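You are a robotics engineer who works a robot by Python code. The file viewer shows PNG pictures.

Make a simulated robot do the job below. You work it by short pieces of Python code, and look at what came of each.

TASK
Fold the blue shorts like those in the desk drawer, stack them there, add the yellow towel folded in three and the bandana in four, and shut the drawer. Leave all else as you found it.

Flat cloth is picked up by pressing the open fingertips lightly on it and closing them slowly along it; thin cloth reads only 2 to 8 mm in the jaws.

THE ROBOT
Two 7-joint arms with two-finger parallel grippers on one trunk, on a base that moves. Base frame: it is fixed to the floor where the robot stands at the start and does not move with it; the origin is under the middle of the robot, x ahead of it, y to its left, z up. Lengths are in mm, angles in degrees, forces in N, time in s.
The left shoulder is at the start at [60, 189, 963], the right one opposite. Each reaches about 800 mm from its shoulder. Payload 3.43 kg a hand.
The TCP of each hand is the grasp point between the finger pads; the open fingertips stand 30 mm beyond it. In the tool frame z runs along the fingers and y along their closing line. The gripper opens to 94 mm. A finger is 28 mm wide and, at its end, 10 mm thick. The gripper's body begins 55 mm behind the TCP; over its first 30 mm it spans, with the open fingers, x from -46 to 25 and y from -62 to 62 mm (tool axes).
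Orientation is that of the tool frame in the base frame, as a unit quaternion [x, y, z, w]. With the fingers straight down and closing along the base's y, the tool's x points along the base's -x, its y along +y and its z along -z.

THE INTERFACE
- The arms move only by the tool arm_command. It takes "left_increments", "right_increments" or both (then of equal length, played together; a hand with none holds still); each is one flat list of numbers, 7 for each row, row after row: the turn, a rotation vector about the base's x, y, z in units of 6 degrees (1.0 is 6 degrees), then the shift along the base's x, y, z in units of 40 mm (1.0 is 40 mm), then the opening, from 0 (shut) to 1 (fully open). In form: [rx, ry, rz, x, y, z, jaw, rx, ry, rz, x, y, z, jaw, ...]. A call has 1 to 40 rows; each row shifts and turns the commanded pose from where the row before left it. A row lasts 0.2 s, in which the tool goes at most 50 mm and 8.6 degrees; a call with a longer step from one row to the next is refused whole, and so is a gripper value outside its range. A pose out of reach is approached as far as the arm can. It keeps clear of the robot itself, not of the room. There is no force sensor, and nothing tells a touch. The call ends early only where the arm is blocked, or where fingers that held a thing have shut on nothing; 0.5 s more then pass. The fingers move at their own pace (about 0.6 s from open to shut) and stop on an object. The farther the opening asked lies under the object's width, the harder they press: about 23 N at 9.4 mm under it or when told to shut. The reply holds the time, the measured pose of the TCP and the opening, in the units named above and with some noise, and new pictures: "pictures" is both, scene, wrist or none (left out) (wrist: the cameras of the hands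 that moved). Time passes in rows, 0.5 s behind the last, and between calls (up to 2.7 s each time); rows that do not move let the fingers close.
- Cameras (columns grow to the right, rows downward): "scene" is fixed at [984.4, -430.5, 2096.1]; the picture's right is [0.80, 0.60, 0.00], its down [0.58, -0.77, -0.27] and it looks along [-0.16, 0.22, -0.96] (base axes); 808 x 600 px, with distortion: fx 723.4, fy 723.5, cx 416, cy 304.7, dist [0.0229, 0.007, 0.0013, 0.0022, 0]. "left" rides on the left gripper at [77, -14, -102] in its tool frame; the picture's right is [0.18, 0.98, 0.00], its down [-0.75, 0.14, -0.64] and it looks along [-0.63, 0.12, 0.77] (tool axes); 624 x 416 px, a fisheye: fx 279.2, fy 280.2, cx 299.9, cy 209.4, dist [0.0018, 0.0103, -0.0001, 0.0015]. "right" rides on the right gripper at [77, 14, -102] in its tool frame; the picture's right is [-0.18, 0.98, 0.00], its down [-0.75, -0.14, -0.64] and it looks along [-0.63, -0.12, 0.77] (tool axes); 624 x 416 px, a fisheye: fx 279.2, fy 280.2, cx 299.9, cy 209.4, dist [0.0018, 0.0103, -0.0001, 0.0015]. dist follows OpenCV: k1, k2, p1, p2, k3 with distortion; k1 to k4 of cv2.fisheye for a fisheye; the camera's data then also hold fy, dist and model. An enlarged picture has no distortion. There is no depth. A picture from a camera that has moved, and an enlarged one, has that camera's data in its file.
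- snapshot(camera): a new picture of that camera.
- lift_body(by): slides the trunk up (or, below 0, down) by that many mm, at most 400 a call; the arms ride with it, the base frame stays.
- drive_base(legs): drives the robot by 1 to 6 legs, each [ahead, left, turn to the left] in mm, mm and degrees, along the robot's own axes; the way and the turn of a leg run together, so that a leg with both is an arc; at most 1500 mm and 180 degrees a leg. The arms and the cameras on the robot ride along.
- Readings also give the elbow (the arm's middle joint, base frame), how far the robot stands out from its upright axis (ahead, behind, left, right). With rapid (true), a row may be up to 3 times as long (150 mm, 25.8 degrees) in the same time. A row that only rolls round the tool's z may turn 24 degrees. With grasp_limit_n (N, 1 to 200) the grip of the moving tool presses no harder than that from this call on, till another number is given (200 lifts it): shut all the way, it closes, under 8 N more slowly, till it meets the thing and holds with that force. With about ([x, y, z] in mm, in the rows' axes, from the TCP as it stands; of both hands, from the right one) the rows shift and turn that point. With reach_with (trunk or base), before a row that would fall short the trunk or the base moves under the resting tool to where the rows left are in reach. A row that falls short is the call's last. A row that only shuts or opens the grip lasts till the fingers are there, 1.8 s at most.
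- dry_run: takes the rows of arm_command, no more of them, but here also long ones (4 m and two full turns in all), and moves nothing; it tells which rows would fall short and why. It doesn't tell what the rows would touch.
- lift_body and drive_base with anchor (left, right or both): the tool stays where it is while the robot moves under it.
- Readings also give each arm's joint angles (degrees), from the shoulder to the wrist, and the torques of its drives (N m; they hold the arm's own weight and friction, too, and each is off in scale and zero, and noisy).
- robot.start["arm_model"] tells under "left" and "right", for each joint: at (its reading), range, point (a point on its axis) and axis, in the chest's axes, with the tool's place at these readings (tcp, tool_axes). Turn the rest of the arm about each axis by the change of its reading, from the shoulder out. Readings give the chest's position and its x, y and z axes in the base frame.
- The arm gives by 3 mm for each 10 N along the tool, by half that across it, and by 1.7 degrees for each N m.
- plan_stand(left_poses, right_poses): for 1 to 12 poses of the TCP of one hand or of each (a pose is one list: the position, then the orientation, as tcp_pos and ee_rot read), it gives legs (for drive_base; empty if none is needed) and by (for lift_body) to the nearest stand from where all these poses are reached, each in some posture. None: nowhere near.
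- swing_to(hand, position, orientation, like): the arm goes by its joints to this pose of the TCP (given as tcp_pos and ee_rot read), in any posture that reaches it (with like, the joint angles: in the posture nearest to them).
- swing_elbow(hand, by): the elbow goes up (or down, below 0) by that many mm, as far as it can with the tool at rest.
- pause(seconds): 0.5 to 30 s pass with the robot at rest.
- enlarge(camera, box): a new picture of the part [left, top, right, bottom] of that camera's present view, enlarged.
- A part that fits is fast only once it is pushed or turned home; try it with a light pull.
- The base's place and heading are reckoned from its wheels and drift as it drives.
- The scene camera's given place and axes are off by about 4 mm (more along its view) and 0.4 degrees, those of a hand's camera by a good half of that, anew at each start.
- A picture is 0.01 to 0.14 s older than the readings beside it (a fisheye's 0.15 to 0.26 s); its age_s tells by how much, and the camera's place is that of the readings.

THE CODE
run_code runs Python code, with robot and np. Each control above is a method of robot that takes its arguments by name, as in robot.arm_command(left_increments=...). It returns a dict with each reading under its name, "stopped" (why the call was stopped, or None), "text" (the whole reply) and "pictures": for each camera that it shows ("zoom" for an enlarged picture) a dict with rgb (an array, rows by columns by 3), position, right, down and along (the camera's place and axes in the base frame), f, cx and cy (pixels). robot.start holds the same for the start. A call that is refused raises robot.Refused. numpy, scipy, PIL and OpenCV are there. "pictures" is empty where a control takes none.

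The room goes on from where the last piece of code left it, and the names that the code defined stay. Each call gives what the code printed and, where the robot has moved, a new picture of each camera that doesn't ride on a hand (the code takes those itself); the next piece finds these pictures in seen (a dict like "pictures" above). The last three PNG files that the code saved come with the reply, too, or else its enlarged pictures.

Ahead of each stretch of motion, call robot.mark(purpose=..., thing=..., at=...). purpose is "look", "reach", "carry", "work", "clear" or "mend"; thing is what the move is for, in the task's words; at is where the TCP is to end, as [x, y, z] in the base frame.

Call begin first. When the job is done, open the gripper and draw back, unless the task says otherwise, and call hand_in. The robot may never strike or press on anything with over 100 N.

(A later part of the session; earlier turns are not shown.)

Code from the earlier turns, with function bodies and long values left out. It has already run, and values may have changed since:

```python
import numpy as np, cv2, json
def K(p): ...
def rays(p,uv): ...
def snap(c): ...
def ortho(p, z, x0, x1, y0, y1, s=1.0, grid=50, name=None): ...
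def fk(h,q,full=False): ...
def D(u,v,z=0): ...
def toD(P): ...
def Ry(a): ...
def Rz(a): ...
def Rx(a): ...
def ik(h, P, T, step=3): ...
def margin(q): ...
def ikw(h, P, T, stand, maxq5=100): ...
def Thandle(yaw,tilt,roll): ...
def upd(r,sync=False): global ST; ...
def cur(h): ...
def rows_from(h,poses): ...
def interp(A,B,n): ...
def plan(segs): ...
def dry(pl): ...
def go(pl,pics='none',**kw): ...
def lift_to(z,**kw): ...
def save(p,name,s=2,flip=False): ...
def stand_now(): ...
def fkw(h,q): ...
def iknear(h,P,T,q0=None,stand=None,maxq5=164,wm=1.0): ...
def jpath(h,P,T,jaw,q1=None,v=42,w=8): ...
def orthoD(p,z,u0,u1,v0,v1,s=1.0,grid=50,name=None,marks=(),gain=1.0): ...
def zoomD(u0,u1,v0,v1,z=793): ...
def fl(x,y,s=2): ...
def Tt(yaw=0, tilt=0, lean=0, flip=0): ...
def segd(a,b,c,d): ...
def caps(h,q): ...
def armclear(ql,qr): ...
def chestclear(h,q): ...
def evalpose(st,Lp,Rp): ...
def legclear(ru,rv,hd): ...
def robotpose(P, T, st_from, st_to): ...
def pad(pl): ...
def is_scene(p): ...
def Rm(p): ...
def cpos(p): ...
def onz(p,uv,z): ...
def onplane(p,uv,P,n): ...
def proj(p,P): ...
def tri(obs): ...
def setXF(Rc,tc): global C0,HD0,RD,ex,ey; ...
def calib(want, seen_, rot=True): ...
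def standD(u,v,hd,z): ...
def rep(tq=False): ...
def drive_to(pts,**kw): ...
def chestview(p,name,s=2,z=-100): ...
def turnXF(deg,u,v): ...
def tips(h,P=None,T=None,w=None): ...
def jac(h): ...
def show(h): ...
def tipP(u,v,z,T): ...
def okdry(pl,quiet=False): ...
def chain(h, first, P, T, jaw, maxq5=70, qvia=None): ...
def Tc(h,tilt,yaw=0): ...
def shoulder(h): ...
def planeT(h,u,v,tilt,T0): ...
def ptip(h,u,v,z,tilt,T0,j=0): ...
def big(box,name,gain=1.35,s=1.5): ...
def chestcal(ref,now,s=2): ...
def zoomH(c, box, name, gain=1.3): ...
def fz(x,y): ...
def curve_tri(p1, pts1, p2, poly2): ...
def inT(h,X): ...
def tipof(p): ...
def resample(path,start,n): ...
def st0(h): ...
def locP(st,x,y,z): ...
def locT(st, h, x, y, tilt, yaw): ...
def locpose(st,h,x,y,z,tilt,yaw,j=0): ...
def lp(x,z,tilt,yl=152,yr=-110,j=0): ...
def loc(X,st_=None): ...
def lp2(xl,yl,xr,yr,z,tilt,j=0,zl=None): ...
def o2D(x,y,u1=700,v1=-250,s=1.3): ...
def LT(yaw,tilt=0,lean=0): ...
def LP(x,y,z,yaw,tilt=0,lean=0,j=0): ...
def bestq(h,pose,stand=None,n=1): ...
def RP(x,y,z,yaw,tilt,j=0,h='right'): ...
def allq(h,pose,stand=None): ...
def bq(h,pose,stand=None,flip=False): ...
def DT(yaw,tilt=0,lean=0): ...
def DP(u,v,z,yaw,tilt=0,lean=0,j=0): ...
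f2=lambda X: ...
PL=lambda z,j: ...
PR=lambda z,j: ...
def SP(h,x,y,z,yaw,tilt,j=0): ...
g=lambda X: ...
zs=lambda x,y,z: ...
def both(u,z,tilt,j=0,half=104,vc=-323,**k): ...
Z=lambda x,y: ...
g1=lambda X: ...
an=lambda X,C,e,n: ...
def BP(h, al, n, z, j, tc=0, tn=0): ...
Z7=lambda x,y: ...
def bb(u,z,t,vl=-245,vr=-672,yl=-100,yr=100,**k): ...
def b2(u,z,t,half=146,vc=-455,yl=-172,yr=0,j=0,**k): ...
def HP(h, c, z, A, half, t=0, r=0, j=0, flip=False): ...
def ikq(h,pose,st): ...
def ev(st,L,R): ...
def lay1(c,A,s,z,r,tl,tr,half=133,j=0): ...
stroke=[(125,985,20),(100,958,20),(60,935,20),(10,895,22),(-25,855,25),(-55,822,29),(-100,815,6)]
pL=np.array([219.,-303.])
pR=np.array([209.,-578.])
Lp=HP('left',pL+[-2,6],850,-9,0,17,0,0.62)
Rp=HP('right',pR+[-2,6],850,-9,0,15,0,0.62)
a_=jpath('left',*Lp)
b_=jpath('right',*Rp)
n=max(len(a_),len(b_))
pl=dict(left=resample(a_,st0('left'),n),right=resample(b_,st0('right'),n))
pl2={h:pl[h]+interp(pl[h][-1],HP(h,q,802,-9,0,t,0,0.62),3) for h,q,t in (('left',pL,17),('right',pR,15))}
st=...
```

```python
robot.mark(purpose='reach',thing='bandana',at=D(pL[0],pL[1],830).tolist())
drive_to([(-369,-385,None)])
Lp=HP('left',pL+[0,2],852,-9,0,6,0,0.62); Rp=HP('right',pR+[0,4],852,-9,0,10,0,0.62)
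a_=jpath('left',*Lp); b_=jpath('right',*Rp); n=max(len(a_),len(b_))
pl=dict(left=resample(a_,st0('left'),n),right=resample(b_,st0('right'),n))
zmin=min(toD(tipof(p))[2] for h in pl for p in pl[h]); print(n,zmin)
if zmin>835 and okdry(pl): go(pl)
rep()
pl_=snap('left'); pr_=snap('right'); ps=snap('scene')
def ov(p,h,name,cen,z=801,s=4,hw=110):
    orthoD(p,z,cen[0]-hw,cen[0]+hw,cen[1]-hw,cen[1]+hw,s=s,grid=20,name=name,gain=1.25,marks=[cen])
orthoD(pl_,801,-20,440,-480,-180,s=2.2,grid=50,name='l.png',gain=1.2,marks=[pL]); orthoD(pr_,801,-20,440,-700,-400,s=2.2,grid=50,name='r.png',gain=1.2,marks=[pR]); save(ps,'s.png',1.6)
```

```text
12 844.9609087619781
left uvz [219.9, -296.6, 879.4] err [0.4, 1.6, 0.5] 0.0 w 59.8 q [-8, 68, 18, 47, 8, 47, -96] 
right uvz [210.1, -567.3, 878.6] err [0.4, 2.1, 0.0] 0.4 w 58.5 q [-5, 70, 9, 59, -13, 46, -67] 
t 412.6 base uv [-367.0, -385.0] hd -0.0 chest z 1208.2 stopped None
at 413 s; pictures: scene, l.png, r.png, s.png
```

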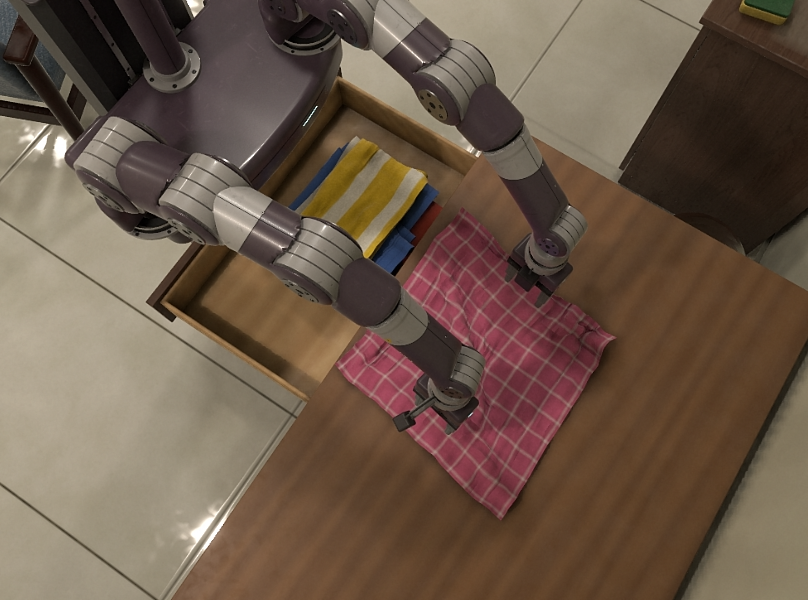

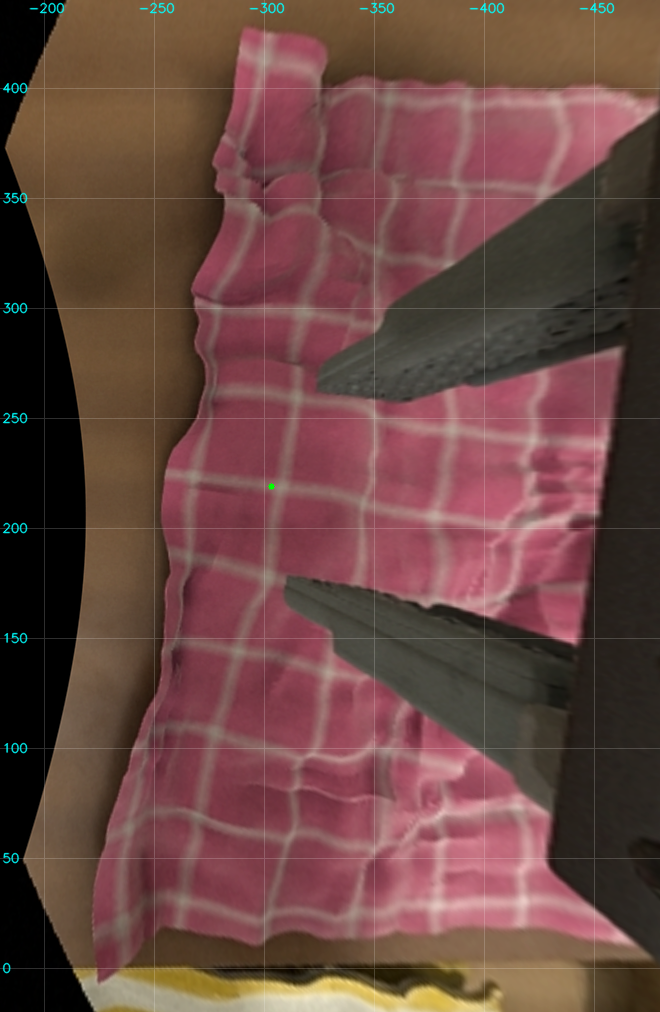

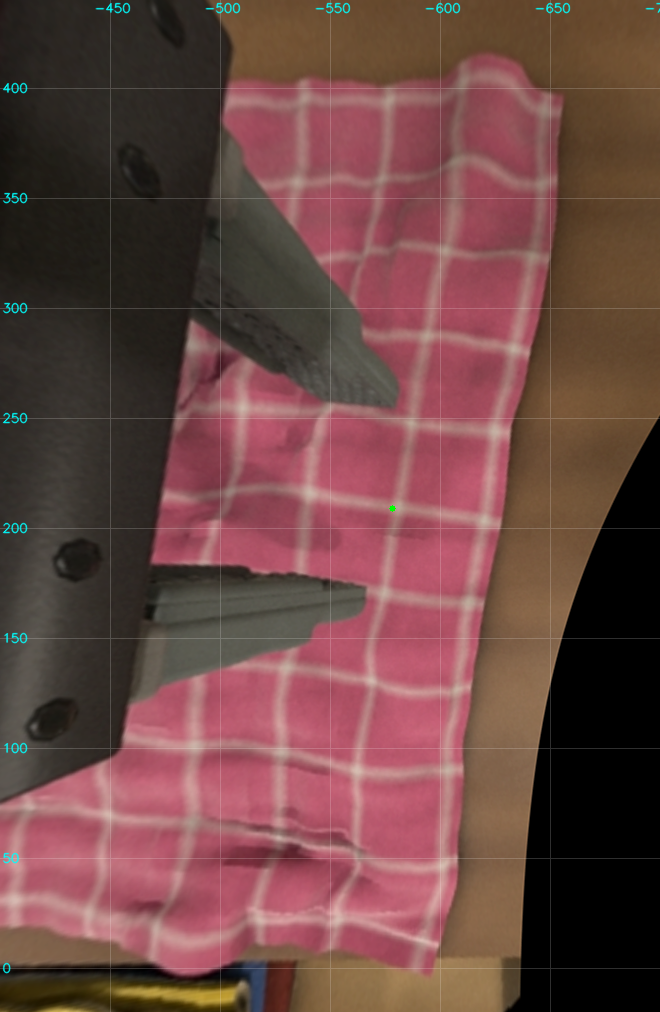

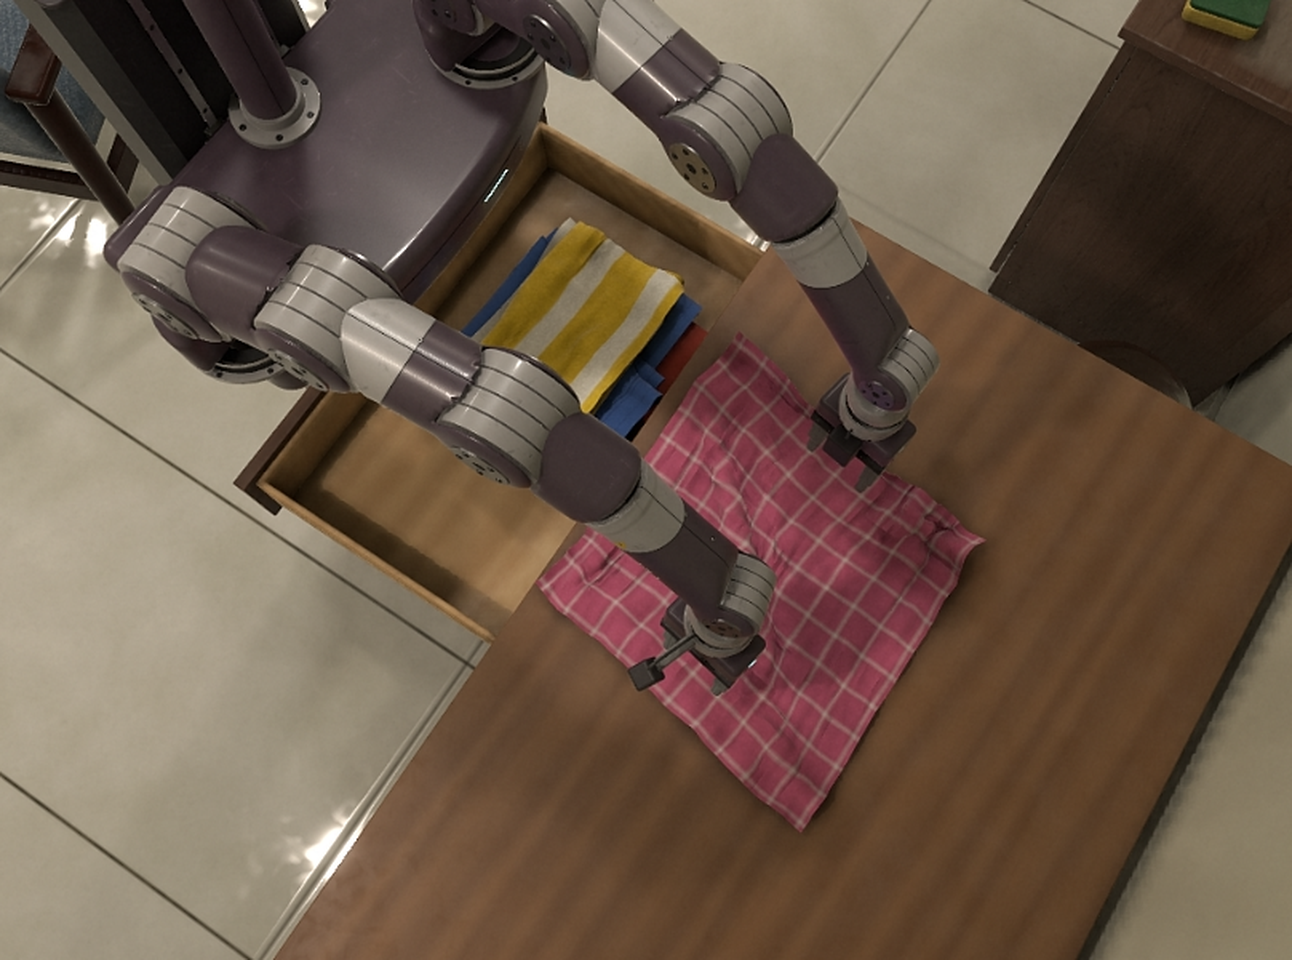

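```python
pL=np.array([218.,-308.]); pR=np.array([209.,-578.])
robot.mark(purpose='reach',thing='bandana',at=D(pL[0],pL[1],829).tolist())
def PP(z,j,dz=0.5): return dict(left=HP('left',pL,z,-9,0,6,0,j),right=HP('right',pR,z+dz,-9,0,10,0,j))
pl=plan([dict(PP(812,0.62),v=22),dict(PP(801.5,0.62),v=6)])
if okdry(pl): go(pl)
rep(True)
save(snap('left'),'l.png',1.6,True); save(snap('right'),'r.png',1.6,True)
```

```text
left uvz [219.2, -304.3, 830.5] err [0.7, 0.9, 2.1] 0.1 w 56.7 q [-9, 78, 15, 40, 8, 46, -95] ('tq', [-0.46, -16.39, -8.43, -3.43, 0.17, -0.14, -0.1])
right uvz [210.7, -571.1, 832.1] err [0.9, 2.3, 3.5] 0.4 w 58.0 q [-4, 79, 8, 52, -14, 45, -67] ('tq', [-0.25, -20.81, -10.1, -2.29, -0.26, -0.25, -0.01])
t 414.2 base uv [-367.0, -385.0] hd -0.0 chest z 1208.2 stopped None
at 414 s; pictures: scene, l.png, r.png
```

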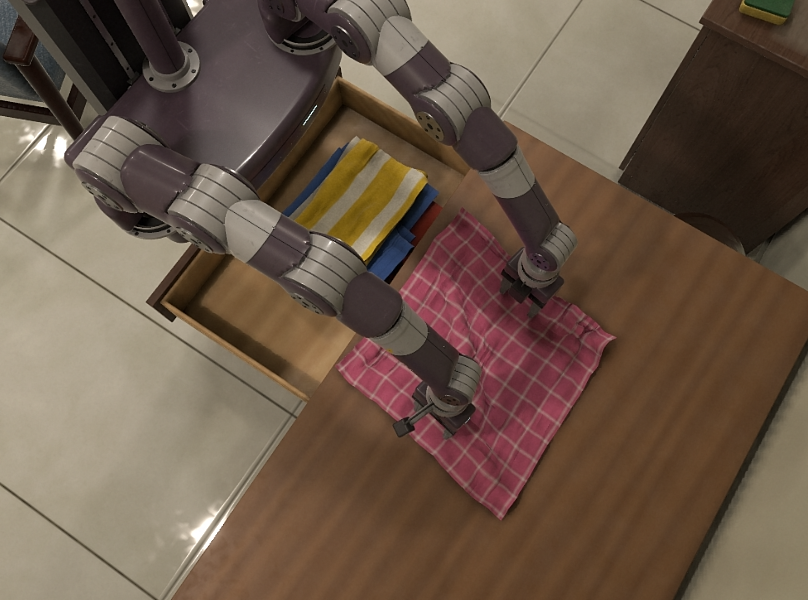

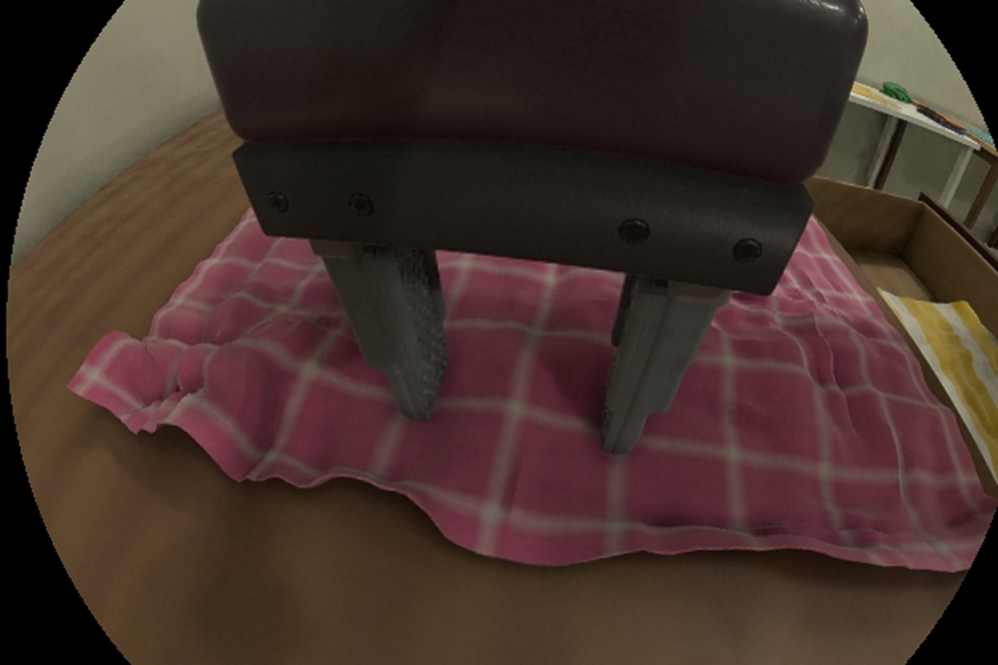

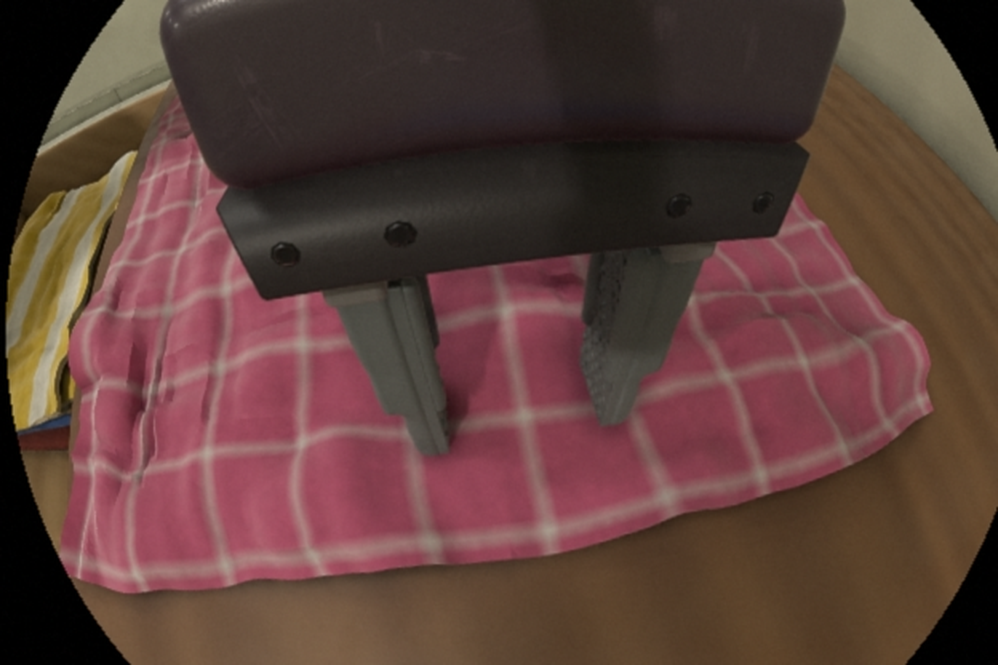

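```python
robot.mark(purpose='work',thing='bandana',at=D(pL[0],pL[1],829).tolist())
r=go([dict(PP(801.5,0.0),n=11),dict(PP(801.5,0.0),n=1)])
rep(True)
save(snap('left'),'l.png',1.6,True); save(snap('right'),'r.png',1.6,True); save(snap('scene'),'s.png',1.6)
```

```text
left uvz [218.1, -304.3, 830.7] err [-0.4, 1.0, 2.3] 0.2 w 10.4 q [-9, 77, 16, 41, 8, 46, -95] ('tq', [0.29, -15.36, -7.92, -2.84, 0.08, 0.13, -0.09])
right uvz [210.9, -571.3, 833.0] err [1.1, 2.1, 4.4] 0.3 w 8.1 q [-4, 78, 8, 52, -14, 44, -66] ('tq', [-0.8, -20.66, -9.22, -1.85, -0.16, -0.16, 0.01])
t 428.6 base uv [-367.0, -385.0] hd -0.0 chest z 1208.2 stopped None
at 429 s; pictures: scene, l.png, r.png, s.png
```

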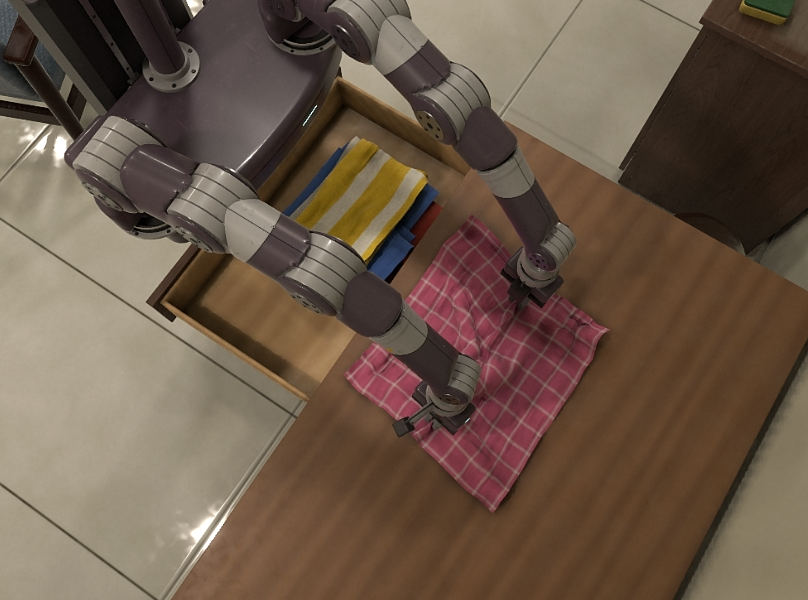

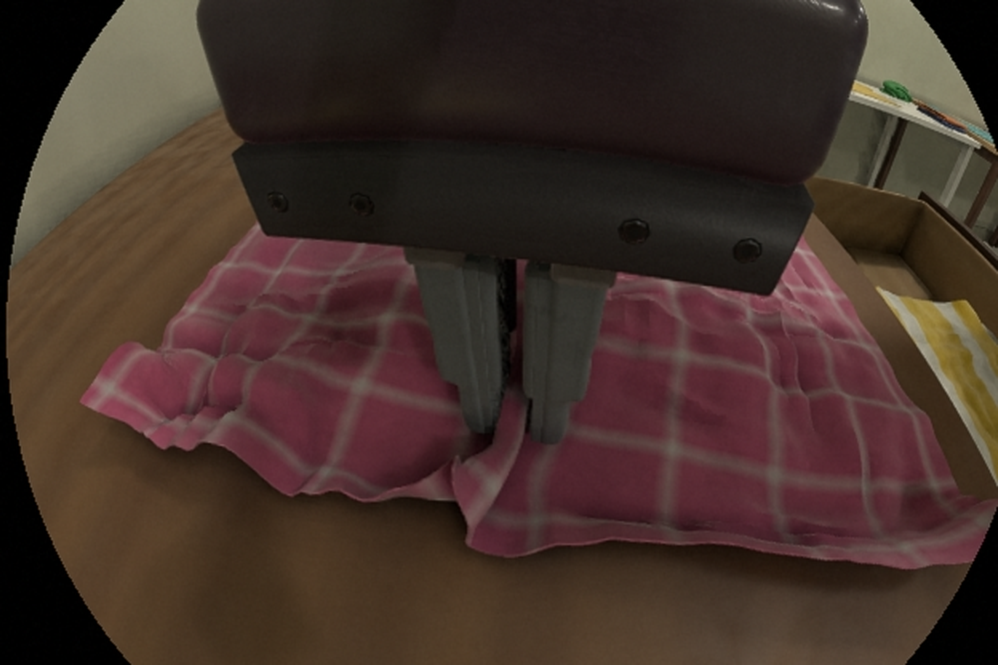

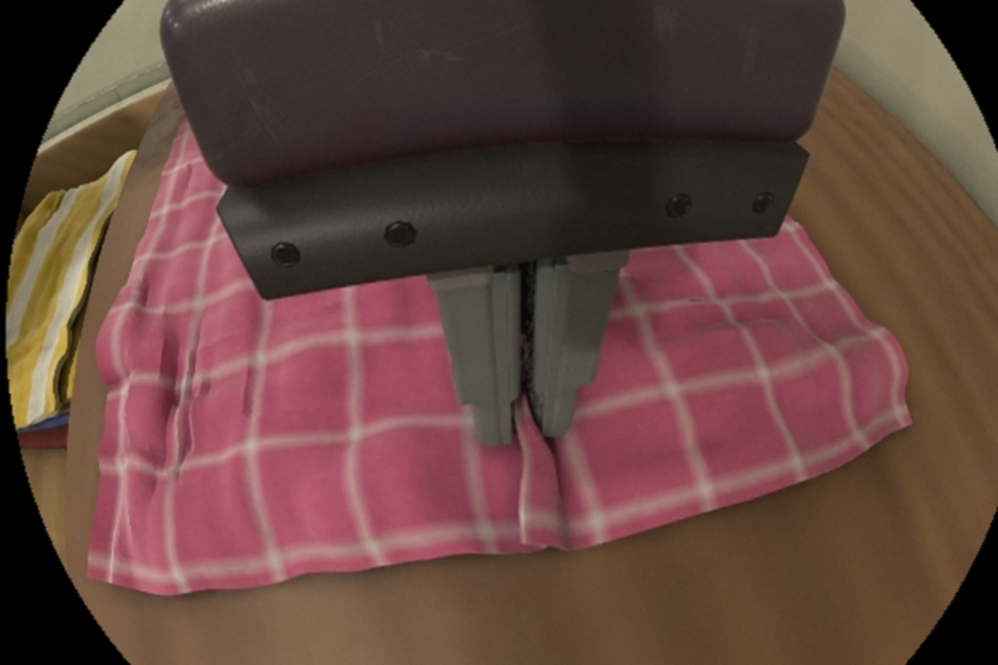

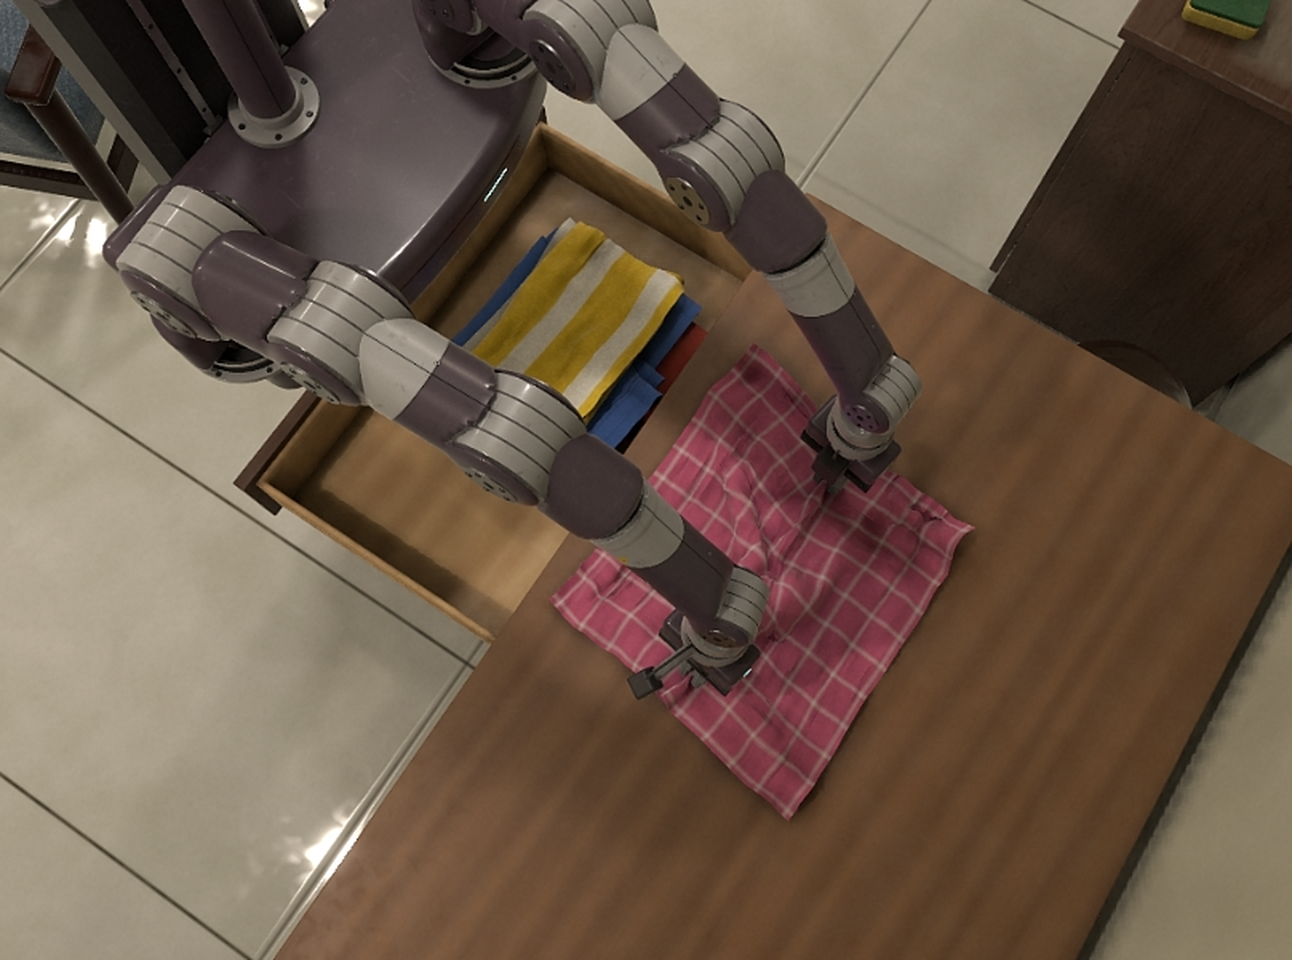

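```python
c1=(pL+pR)/2
def H1(c,z,A,half,tl,tr,r=0,j=0,**k): return dict(left=HP('left',c,z,A,half,tl,r,j),right=HP('right',c,z,A,half,tr,r,j),**k)
robot.mark(purpose='work',thing='bandana',at=D(pL[0],pL[1],1020).tolist())
segs=[H1(c1,840,-2,138,5,8,v=14),H1(c1+[-5,0],920,-2,141,4,6,v=24),H1(c1+[-15,-5],1000,0,141,4,6,v=24)]
print(ev(stand_now(),segs[-1]['left'],segs[-1]['right']))
pl=plan(segs)
if okdry(pl): go(pl)
rep(True)
save(snap('left'),'l.png',1.6,True); save(snap('right'),'r.png',1.6,True); Z1=big([340,220,620,500],'s.png')
```

```text
(3, 4, 176, [-11, 54, -2, 75, 5, 51, -82], [-1, 54, -4, 80, -8, 50, -84])
left uvz [198.8, -304.5, 1027.0] err [0.3, 0.6, 0.1] 0.2 w 9.4 q [-10, 44, 19, 63, 5, 53, -82] ('tq', [0.19, -15.85, -9.91, -4.45, 0.07, -0.08, -0.11])
right uvz [199.2, -584.0, 1026.9] err [0.7, 2.1, 0.0] 0.3 w 2.3 q [-2, 47, 9, 73, -8, 51, -84] ('tq', [-0.75, -24.21, -13.38, -3.15, -0.23, -0.14, 0.0])
t 431.4 base uv [-367.0, -385.0] hd -0.0 chest z 1208.1 stopped None
at 432 s; pictures: scene, l.png, r.png, s.png
```

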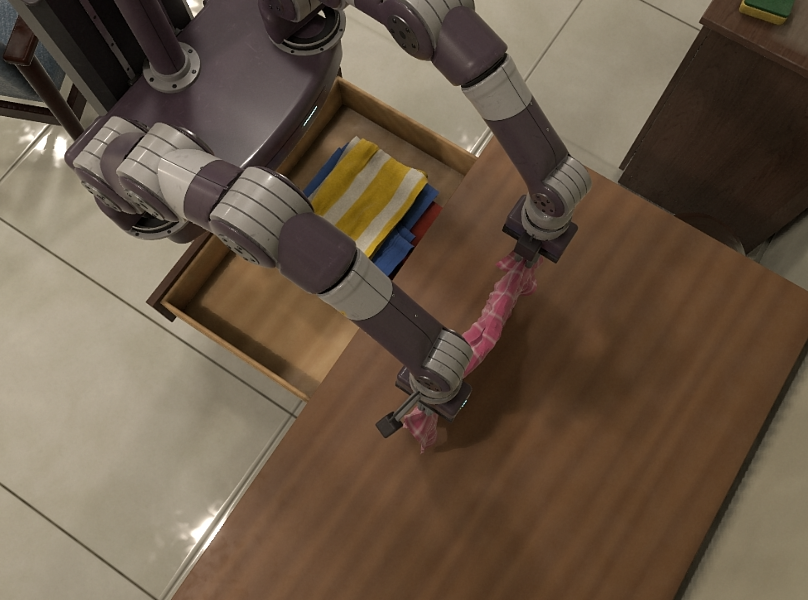

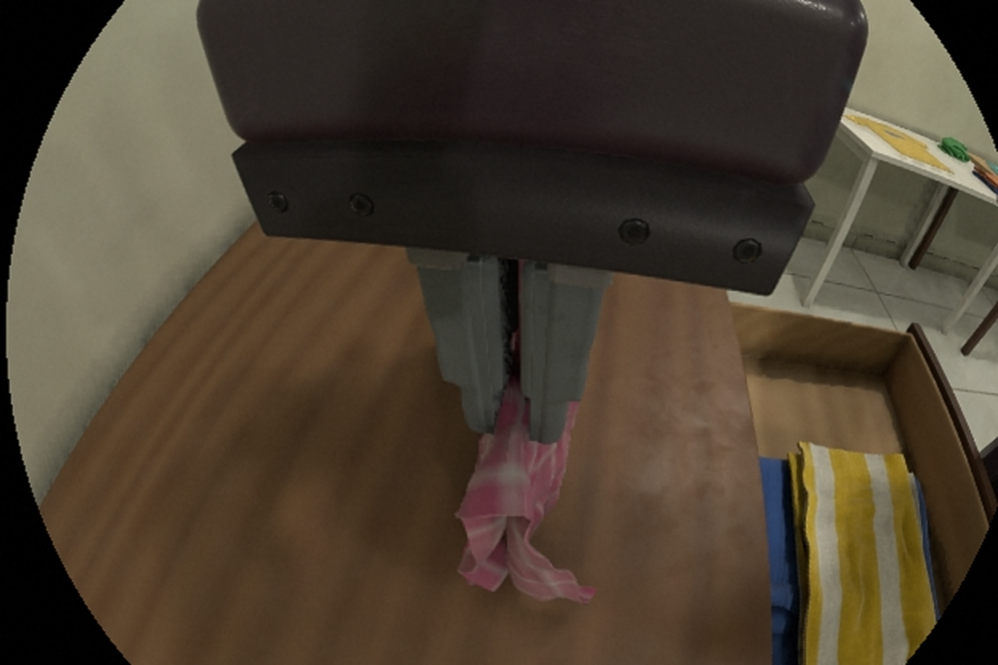

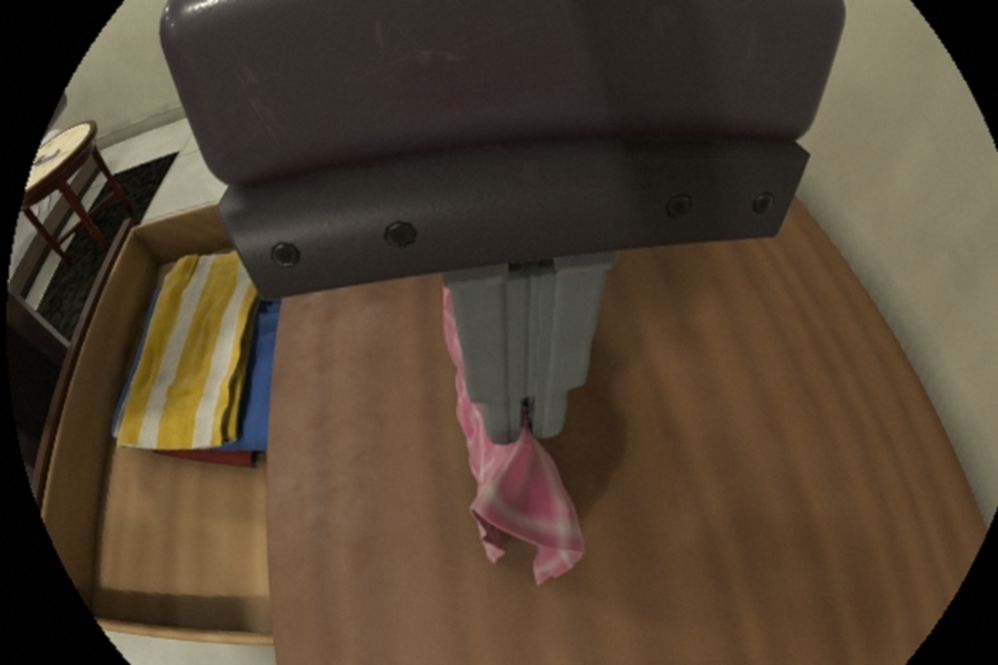

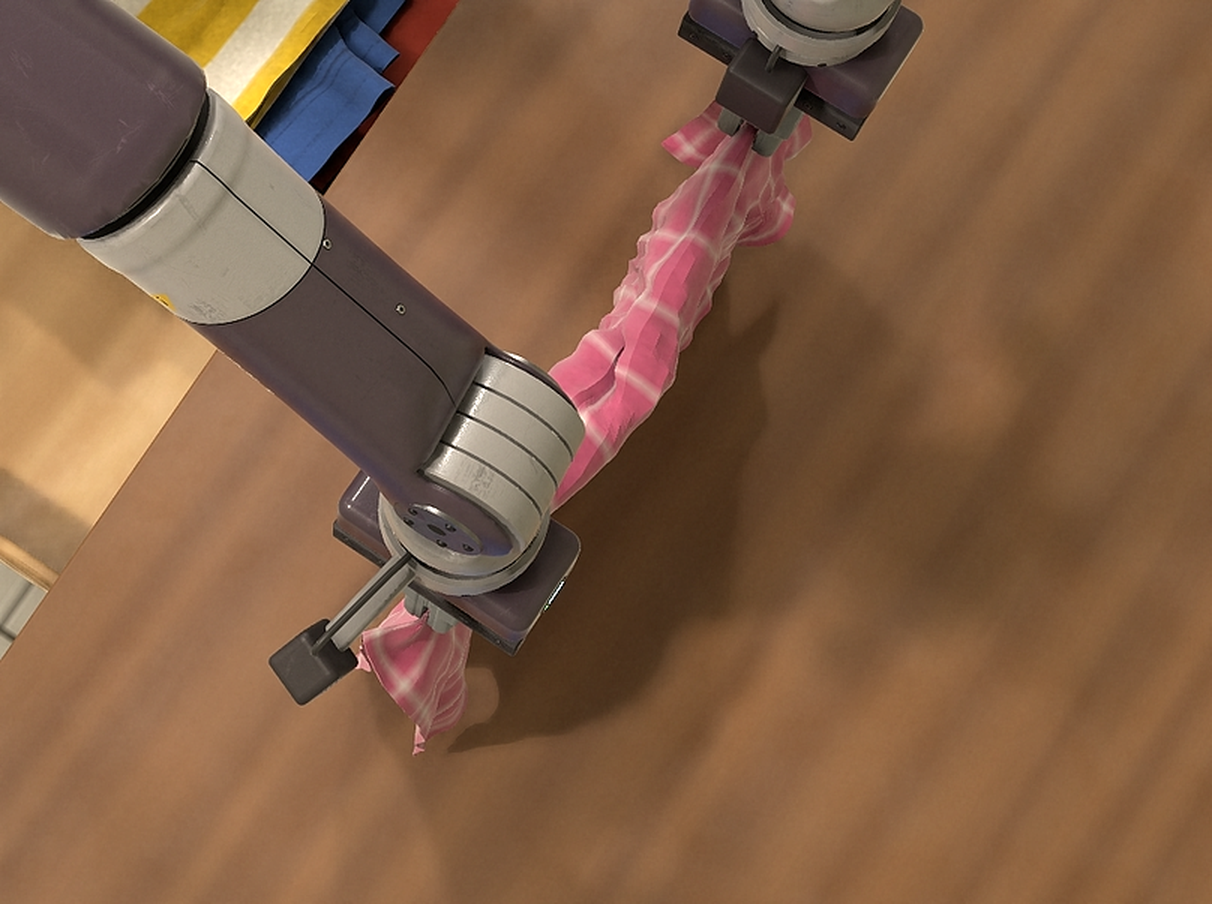

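```python
A1=48; cc1=np.array([194.,-490.]); n1=np.array([np.cos(np.radians(A1)),np.sin(np.radians(A1))])
def L1(s,z,r,tl=6,tr=16,j=0,**k): return H1(cc1+s*n1,z,A1,141,tl,tr,r,j,**k)
stroke=[(118,1000,22,6,19),(98,968,20,6,18),(58,942,20,6,16),(10,902,22,6,14),(-28,862,25,6,12),(-62,824,29,6,10)]
for s in stroke:
    d=L1(*s); print(s,ev(stand_now(),d['left'],d['right']))
c0=c1+[-15,-5]; cs=cc1+118*n1
segs=[]
for f in (0.25,0.5,0.75,1.0):
    d=H1(c0+(cs-c0)*f,1000+5*np.sin(np.pi*f),A1*f,141,4+2*f,6+13*f,22*min(1,f*1.2),0,v=30,w=6); segs.append(d); print(f,ev(stand_now(),d['left'],d['right']))
segs+=[L1(*s,v=22) for s in stroke[1:]]
pl=plan(segs); print(len(pl['left']),okdry(pl))
```

```text
(118, 1000, 22, 6, 19) (26, 17, 82, [-22, 37, 13, 94, -41, 29, 14], [-7, 71, 0, 44, -1, 37, -127])
(98, 968, 20, 6, 18) (29, 19, 86, [-24, 38, 17, 93, -42, 26, 18], [-5, 68, 8, 42, -1, 35, -129])
(58, 942, 20, 6, 16) (31, 28, 94, [-29, 45, 9, 100, -51, 23, 33], [-2, 66, 6, 56, 6, 27, -138])
(10, 902, 22, 6, 14) (40, 21, 79, [-37, 43, 24, 91, 121, -25, -132], [3, 51, 52, 24, 15, 30, -150])
(-28, 862, 25, 6, 12) (49, 38, 66, [-44, 50, 26, 87, 114, -28, -118], [8, 65, 13, 67, -125, -16, -14])
(-62, 824, 29, 6, 10) (50, 51, 56, [-51, 58, 25, 81, 113, -32, -110], [14, 62, 33, 53, -112, -21, -32])
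0.25 (16, 8, 165, [-11, 39, 15, 80, 3, 38, -69], [-3, 50, 9, 67, -11, 47, -91])
0.5 (28, 14, 151, [-14, 36, 14, 91, -9, 27, -45], [-5, 55, 5, 64, -12, 40, -100])
0.75 (31, 21, 124, [-18, 34, 14, 95, -34, 23, -7], [-6, 61, 3, 59, -7, 33, -113])
1.0 (26, 17, 82, [-22, 37, 13, 94, -41, 29, 14], [-7, 71, 0, 44, -1, 37, -127])
DRY 26 right hand would fall short: row 26 (row 26: joint 4, 7 at its end (1 is at the shoulder); short by 15.0 mm and 2.0 degrees; another posture of the arm reaches the last pose; with reach_with the robot looks for a place from which the rows are in reach)
26 False
at 434 s; pictures: scene
```

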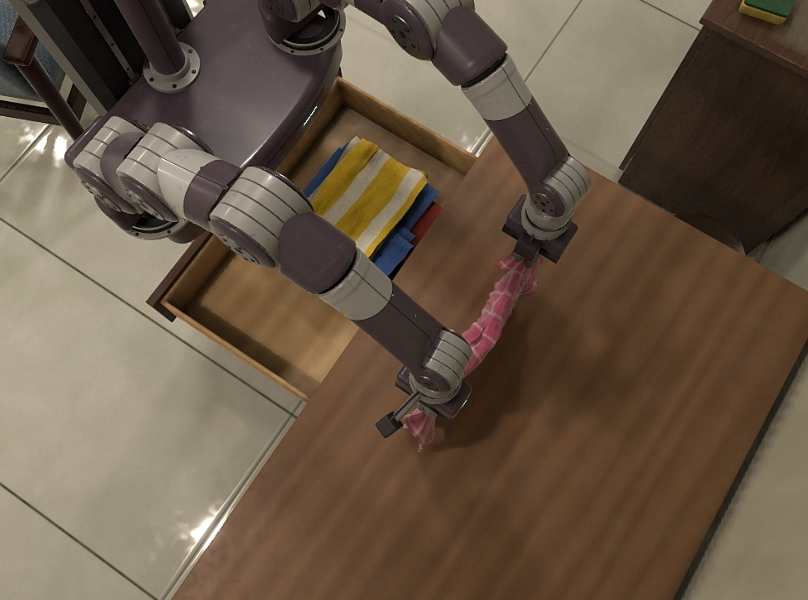

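```python
def evb(st,L,R):
    out=[]
    for h,p in (('left',L),('right',R)):
        Rb=Rz(st[2]); o=np.array([st[0],st[1],st[3]])
        S=[q for q in ik(h,Rb.T@(np.array(p[0])-o),Rb.T@p[1],2) if abs(q[4])<=90]
        out.append(None if not S else max(S,key=margin))
    if out[0] is None or out[1] is None: return ['no' if q is None else 'ok' for q in out]
    return (int(margin(out[0])),int(margin(out[1])),int(armclear(*out)),out[0].round().astype(int).tolist(),out[1].round().astype(int).tolist())
A1=45; cc1=np.array([192.,-465.]); n1=np.array([np.cos(np.radians(A1)),np.sin(np.radians(A1))])
stroke=[(118,1000,22,6,19),(98,968,20,6,18),(58,942,19,6,16),(10,902,19,6,16),(-28,862,19,6,16),(-62,824,19,6,16),(-105,815,6,4,10)]
for s in stroke:
    d=L1(*s); print(s,evb(stand_now(),d['left'],d['right']))
cs=cc1+118*n1
segs=[H1(c0+(cs-c0)*f,1000+5*np.sin(np.pi*f),A1*f,141,4+2*f,6+13*f,22*min(1,f*1.2),0,v=30,w=6) for f in (0.25,0.5,0.75,1.0)]
segs+=[L1(*s,v=22) for s in stroke[1:]]
pl=plan(segs); print(len(pl['left']),okdry(pl))
```

```text
(118, 1000, 22, 6, 19) (29, 17, 96, [-18, 33, 19, 92, -41, 26, 7], [-9, 71, 0, 43, -5, 37, -119])
(98, 968, 20, 6, 18) (33, 21, 102, [-20, 41, 10, 99, -45, 22, 15], [-8, 73, -4, 51, -5, 34, -121])
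(58, 942, 19, 6, 16) (34, 27, 110, [-24, 38, 21, 96, -50, 20, 25], [-5, 65, 8, 56, -1, 27, -127])
(10, 902, 19, 6, 16) (36, 37, 92, [-31, 46, 15, 101, -68, 18, 50], [-1, 58, 20, 60, 4, 17, -134])
(-28, 862, 19, 6, 16) (36, 30, 78, [-37, 48, 23, 95, -75, 18, 63], [2, 49, 51, 38, 8, 18, -141])
(-62, 824, 19, 6, 16) (36, 28, 66, [-42, 56, 20, 94, -82, 19, 76], [5, 72, 2, 82, -84, -4, -53])
(-105, 815, 6, 4, 10) (45, 35, 75, [-41, 55, 21, 92, -37, 9, 32], [6, 70, 9, 71, -5, 19, -136])
27 True
at 434 s; pictures: scene
```

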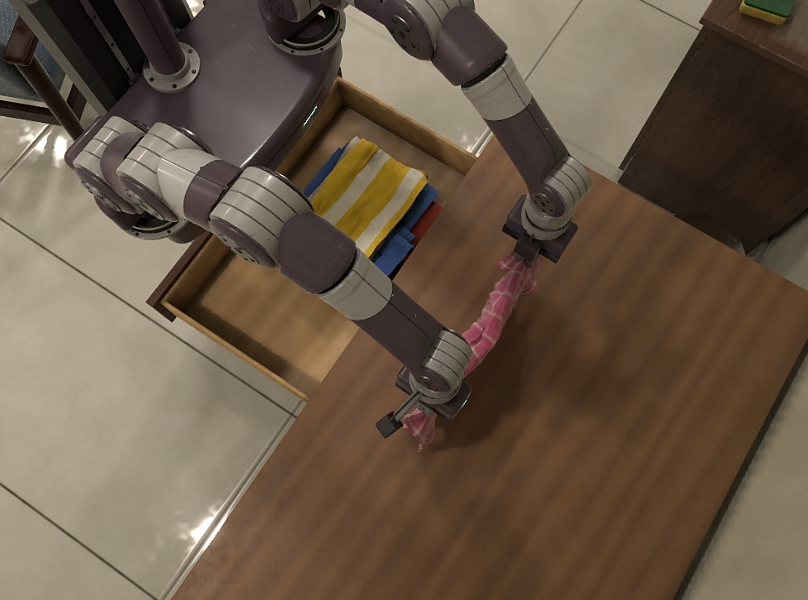

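```python
stroke=[(118,1000,22,6,19),(98,968,20,6,18),(58,942,19,6,16),(10,902,17,6,14),(-28,862,16,6,13),(-60,826,15,6,12)]
segs=[H1(c0+(cs-c0)*f,1000+5*np.sin(np.pi*f),A1*f,141,4+2*f,6+13*f,22*min(1,f*1.2),0,v=26,w=5) for f in (0.25,0.5,0.75,1.0)]
segs+=[dict(L1(*stroke[0]),n=2)]+[L1(*s,v=20) for s in stroke[1:]]
pl=plan(segs); robot.mark(purpose='work',thing='bandana',at=segs[-1]['left'][0].tolist())
if okdry(pl): go(pl)
rep()
save(snap('left'),'l.png',1.6,True); save(snap('right'),'r.png',1.6,True); Z1=big([340,200,620,480],'s.png')
```

```text
left uvz [42.8, -410.6, 852.5] err [-0.1, 0.0, 0.6] 0.2 w 2.1 q [-39, 35, 60, 64, -48, 20, 39] 
right uvz [240.8, -606.6, 851.5] err [0.3, 1.4, -0.0] 0.4 w 2.3 q [4, 65, 20, 63, 16, 14, -153] 
t 440.1 base uv [-367.0, -385.0] hd -0.0 chest z 1208.2 stopped None
at 440 s; pictures: scene, l.png, r.png, s.png
```

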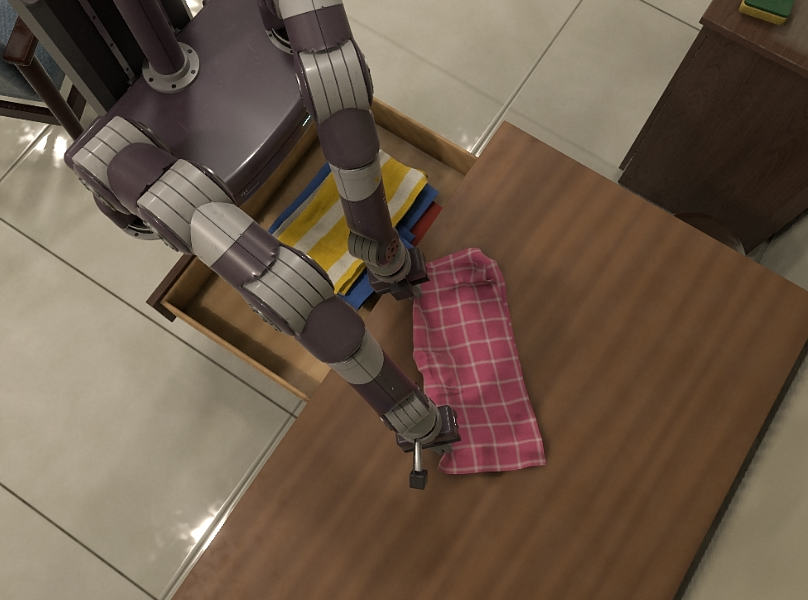

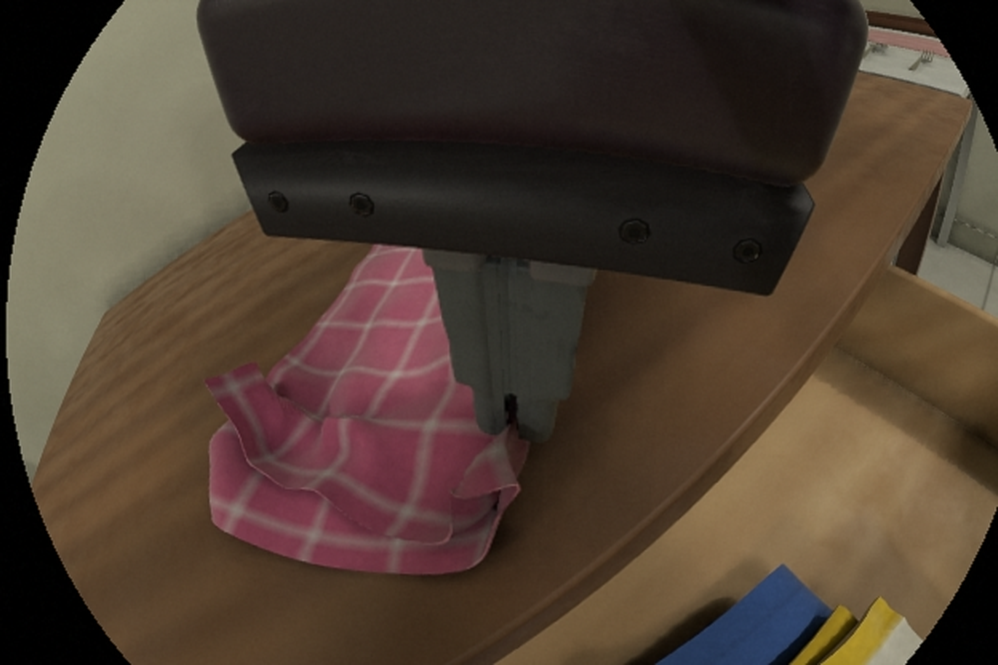

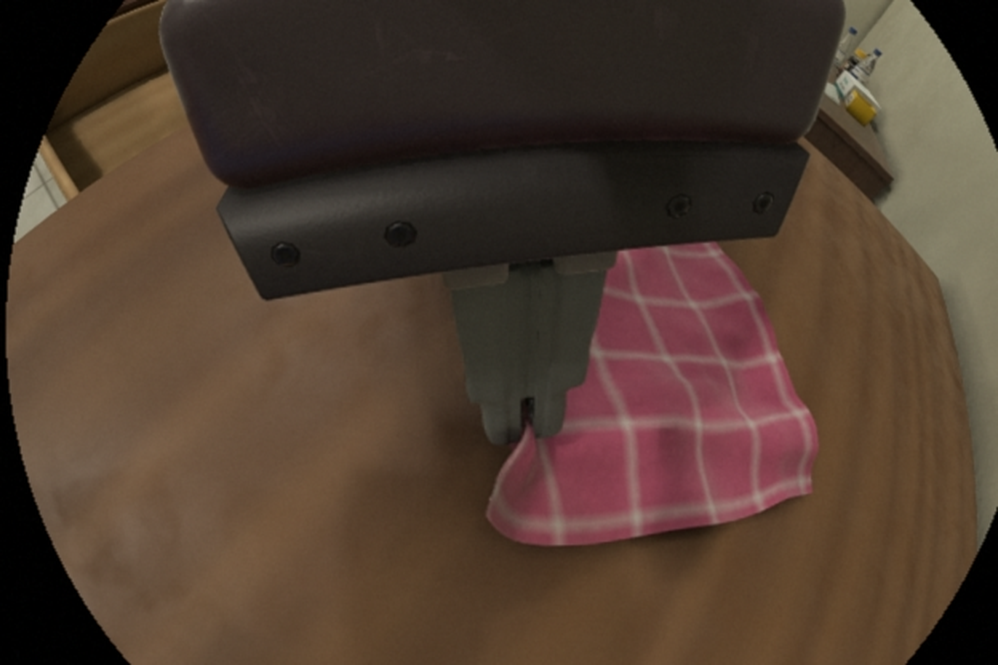

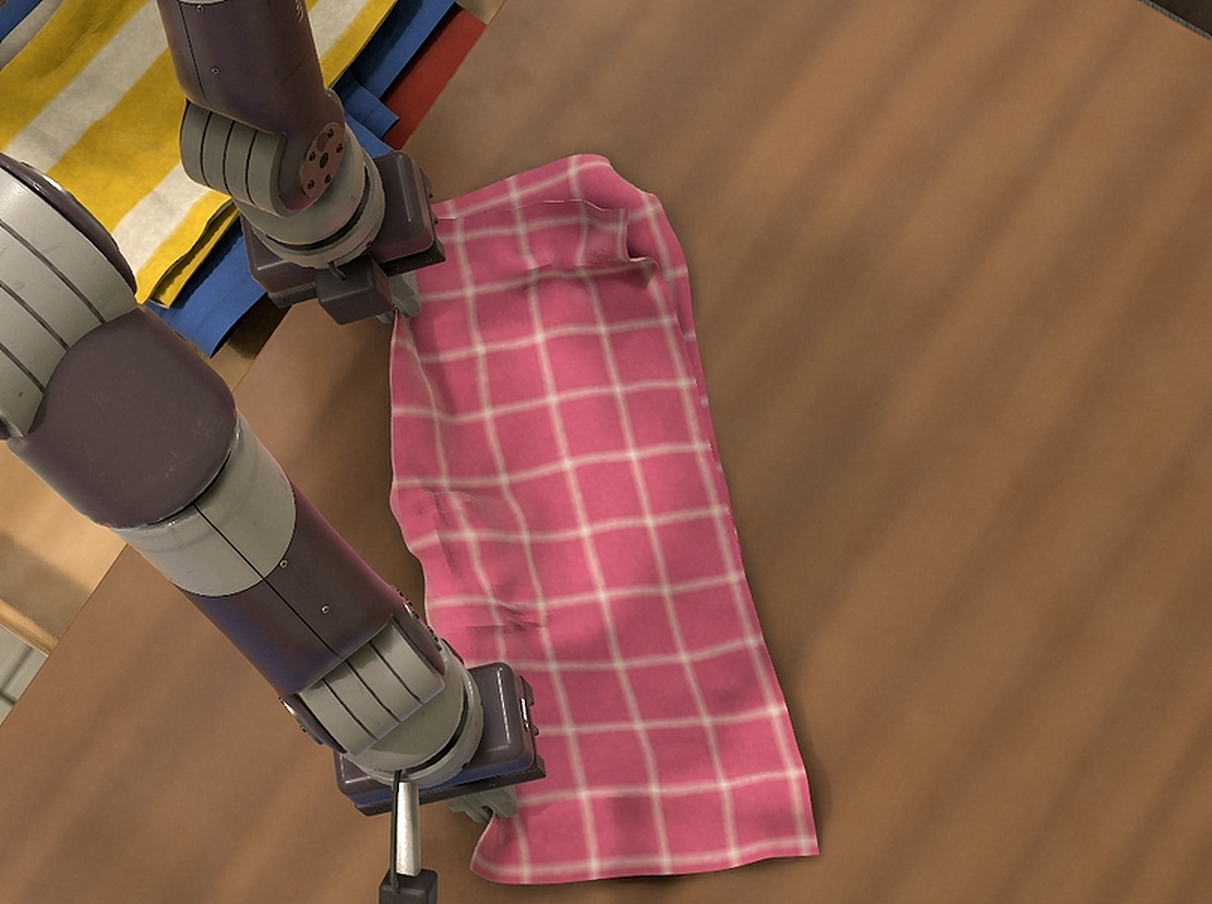

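```python
ZA=zoomH('left',[200,340,700,840],'a.png',1.5)
ZB=big([435,235,525,305],'b.png')
orthoD(Z1,803,-20,420,-720,-220,s=2,name='o.png',gain=1.3);
```

```text
Traceback (most recent call last):
  File "code191", line 1, in <module>
    ZA=zoomH('left',[200,340,700,840],'a.png',1.5)
  File "code73", line 5, in zoomH
    p=robot.enlarge(camera=c,box=[int(a_[0]),int(a_[1]),int(b_[0]),int(b_[1])])['pictures']['zoom']
      ~~~~~~~~~~~~~^^^^^^^^^^^^^^^^^^^^^^^^^^^^^^^^^^^^^^^^^^^^^^^^^^^^^^^^^^^^
Refused: -4 is not a number from 0 to 416
at 440 s; pictures: none, as the robot has not moved
```

```python
ZA=zoomH('left',[220,320,700,800],'a.png',1.5)
ZB=big([435,235,525,305],'b.png')
orthoD(Z1,803,-20,420,-720,-220,s=2,name='o.png',gain=1.3);
```

```text
at 440 s; pictures: a.png, b.png, o.png
```

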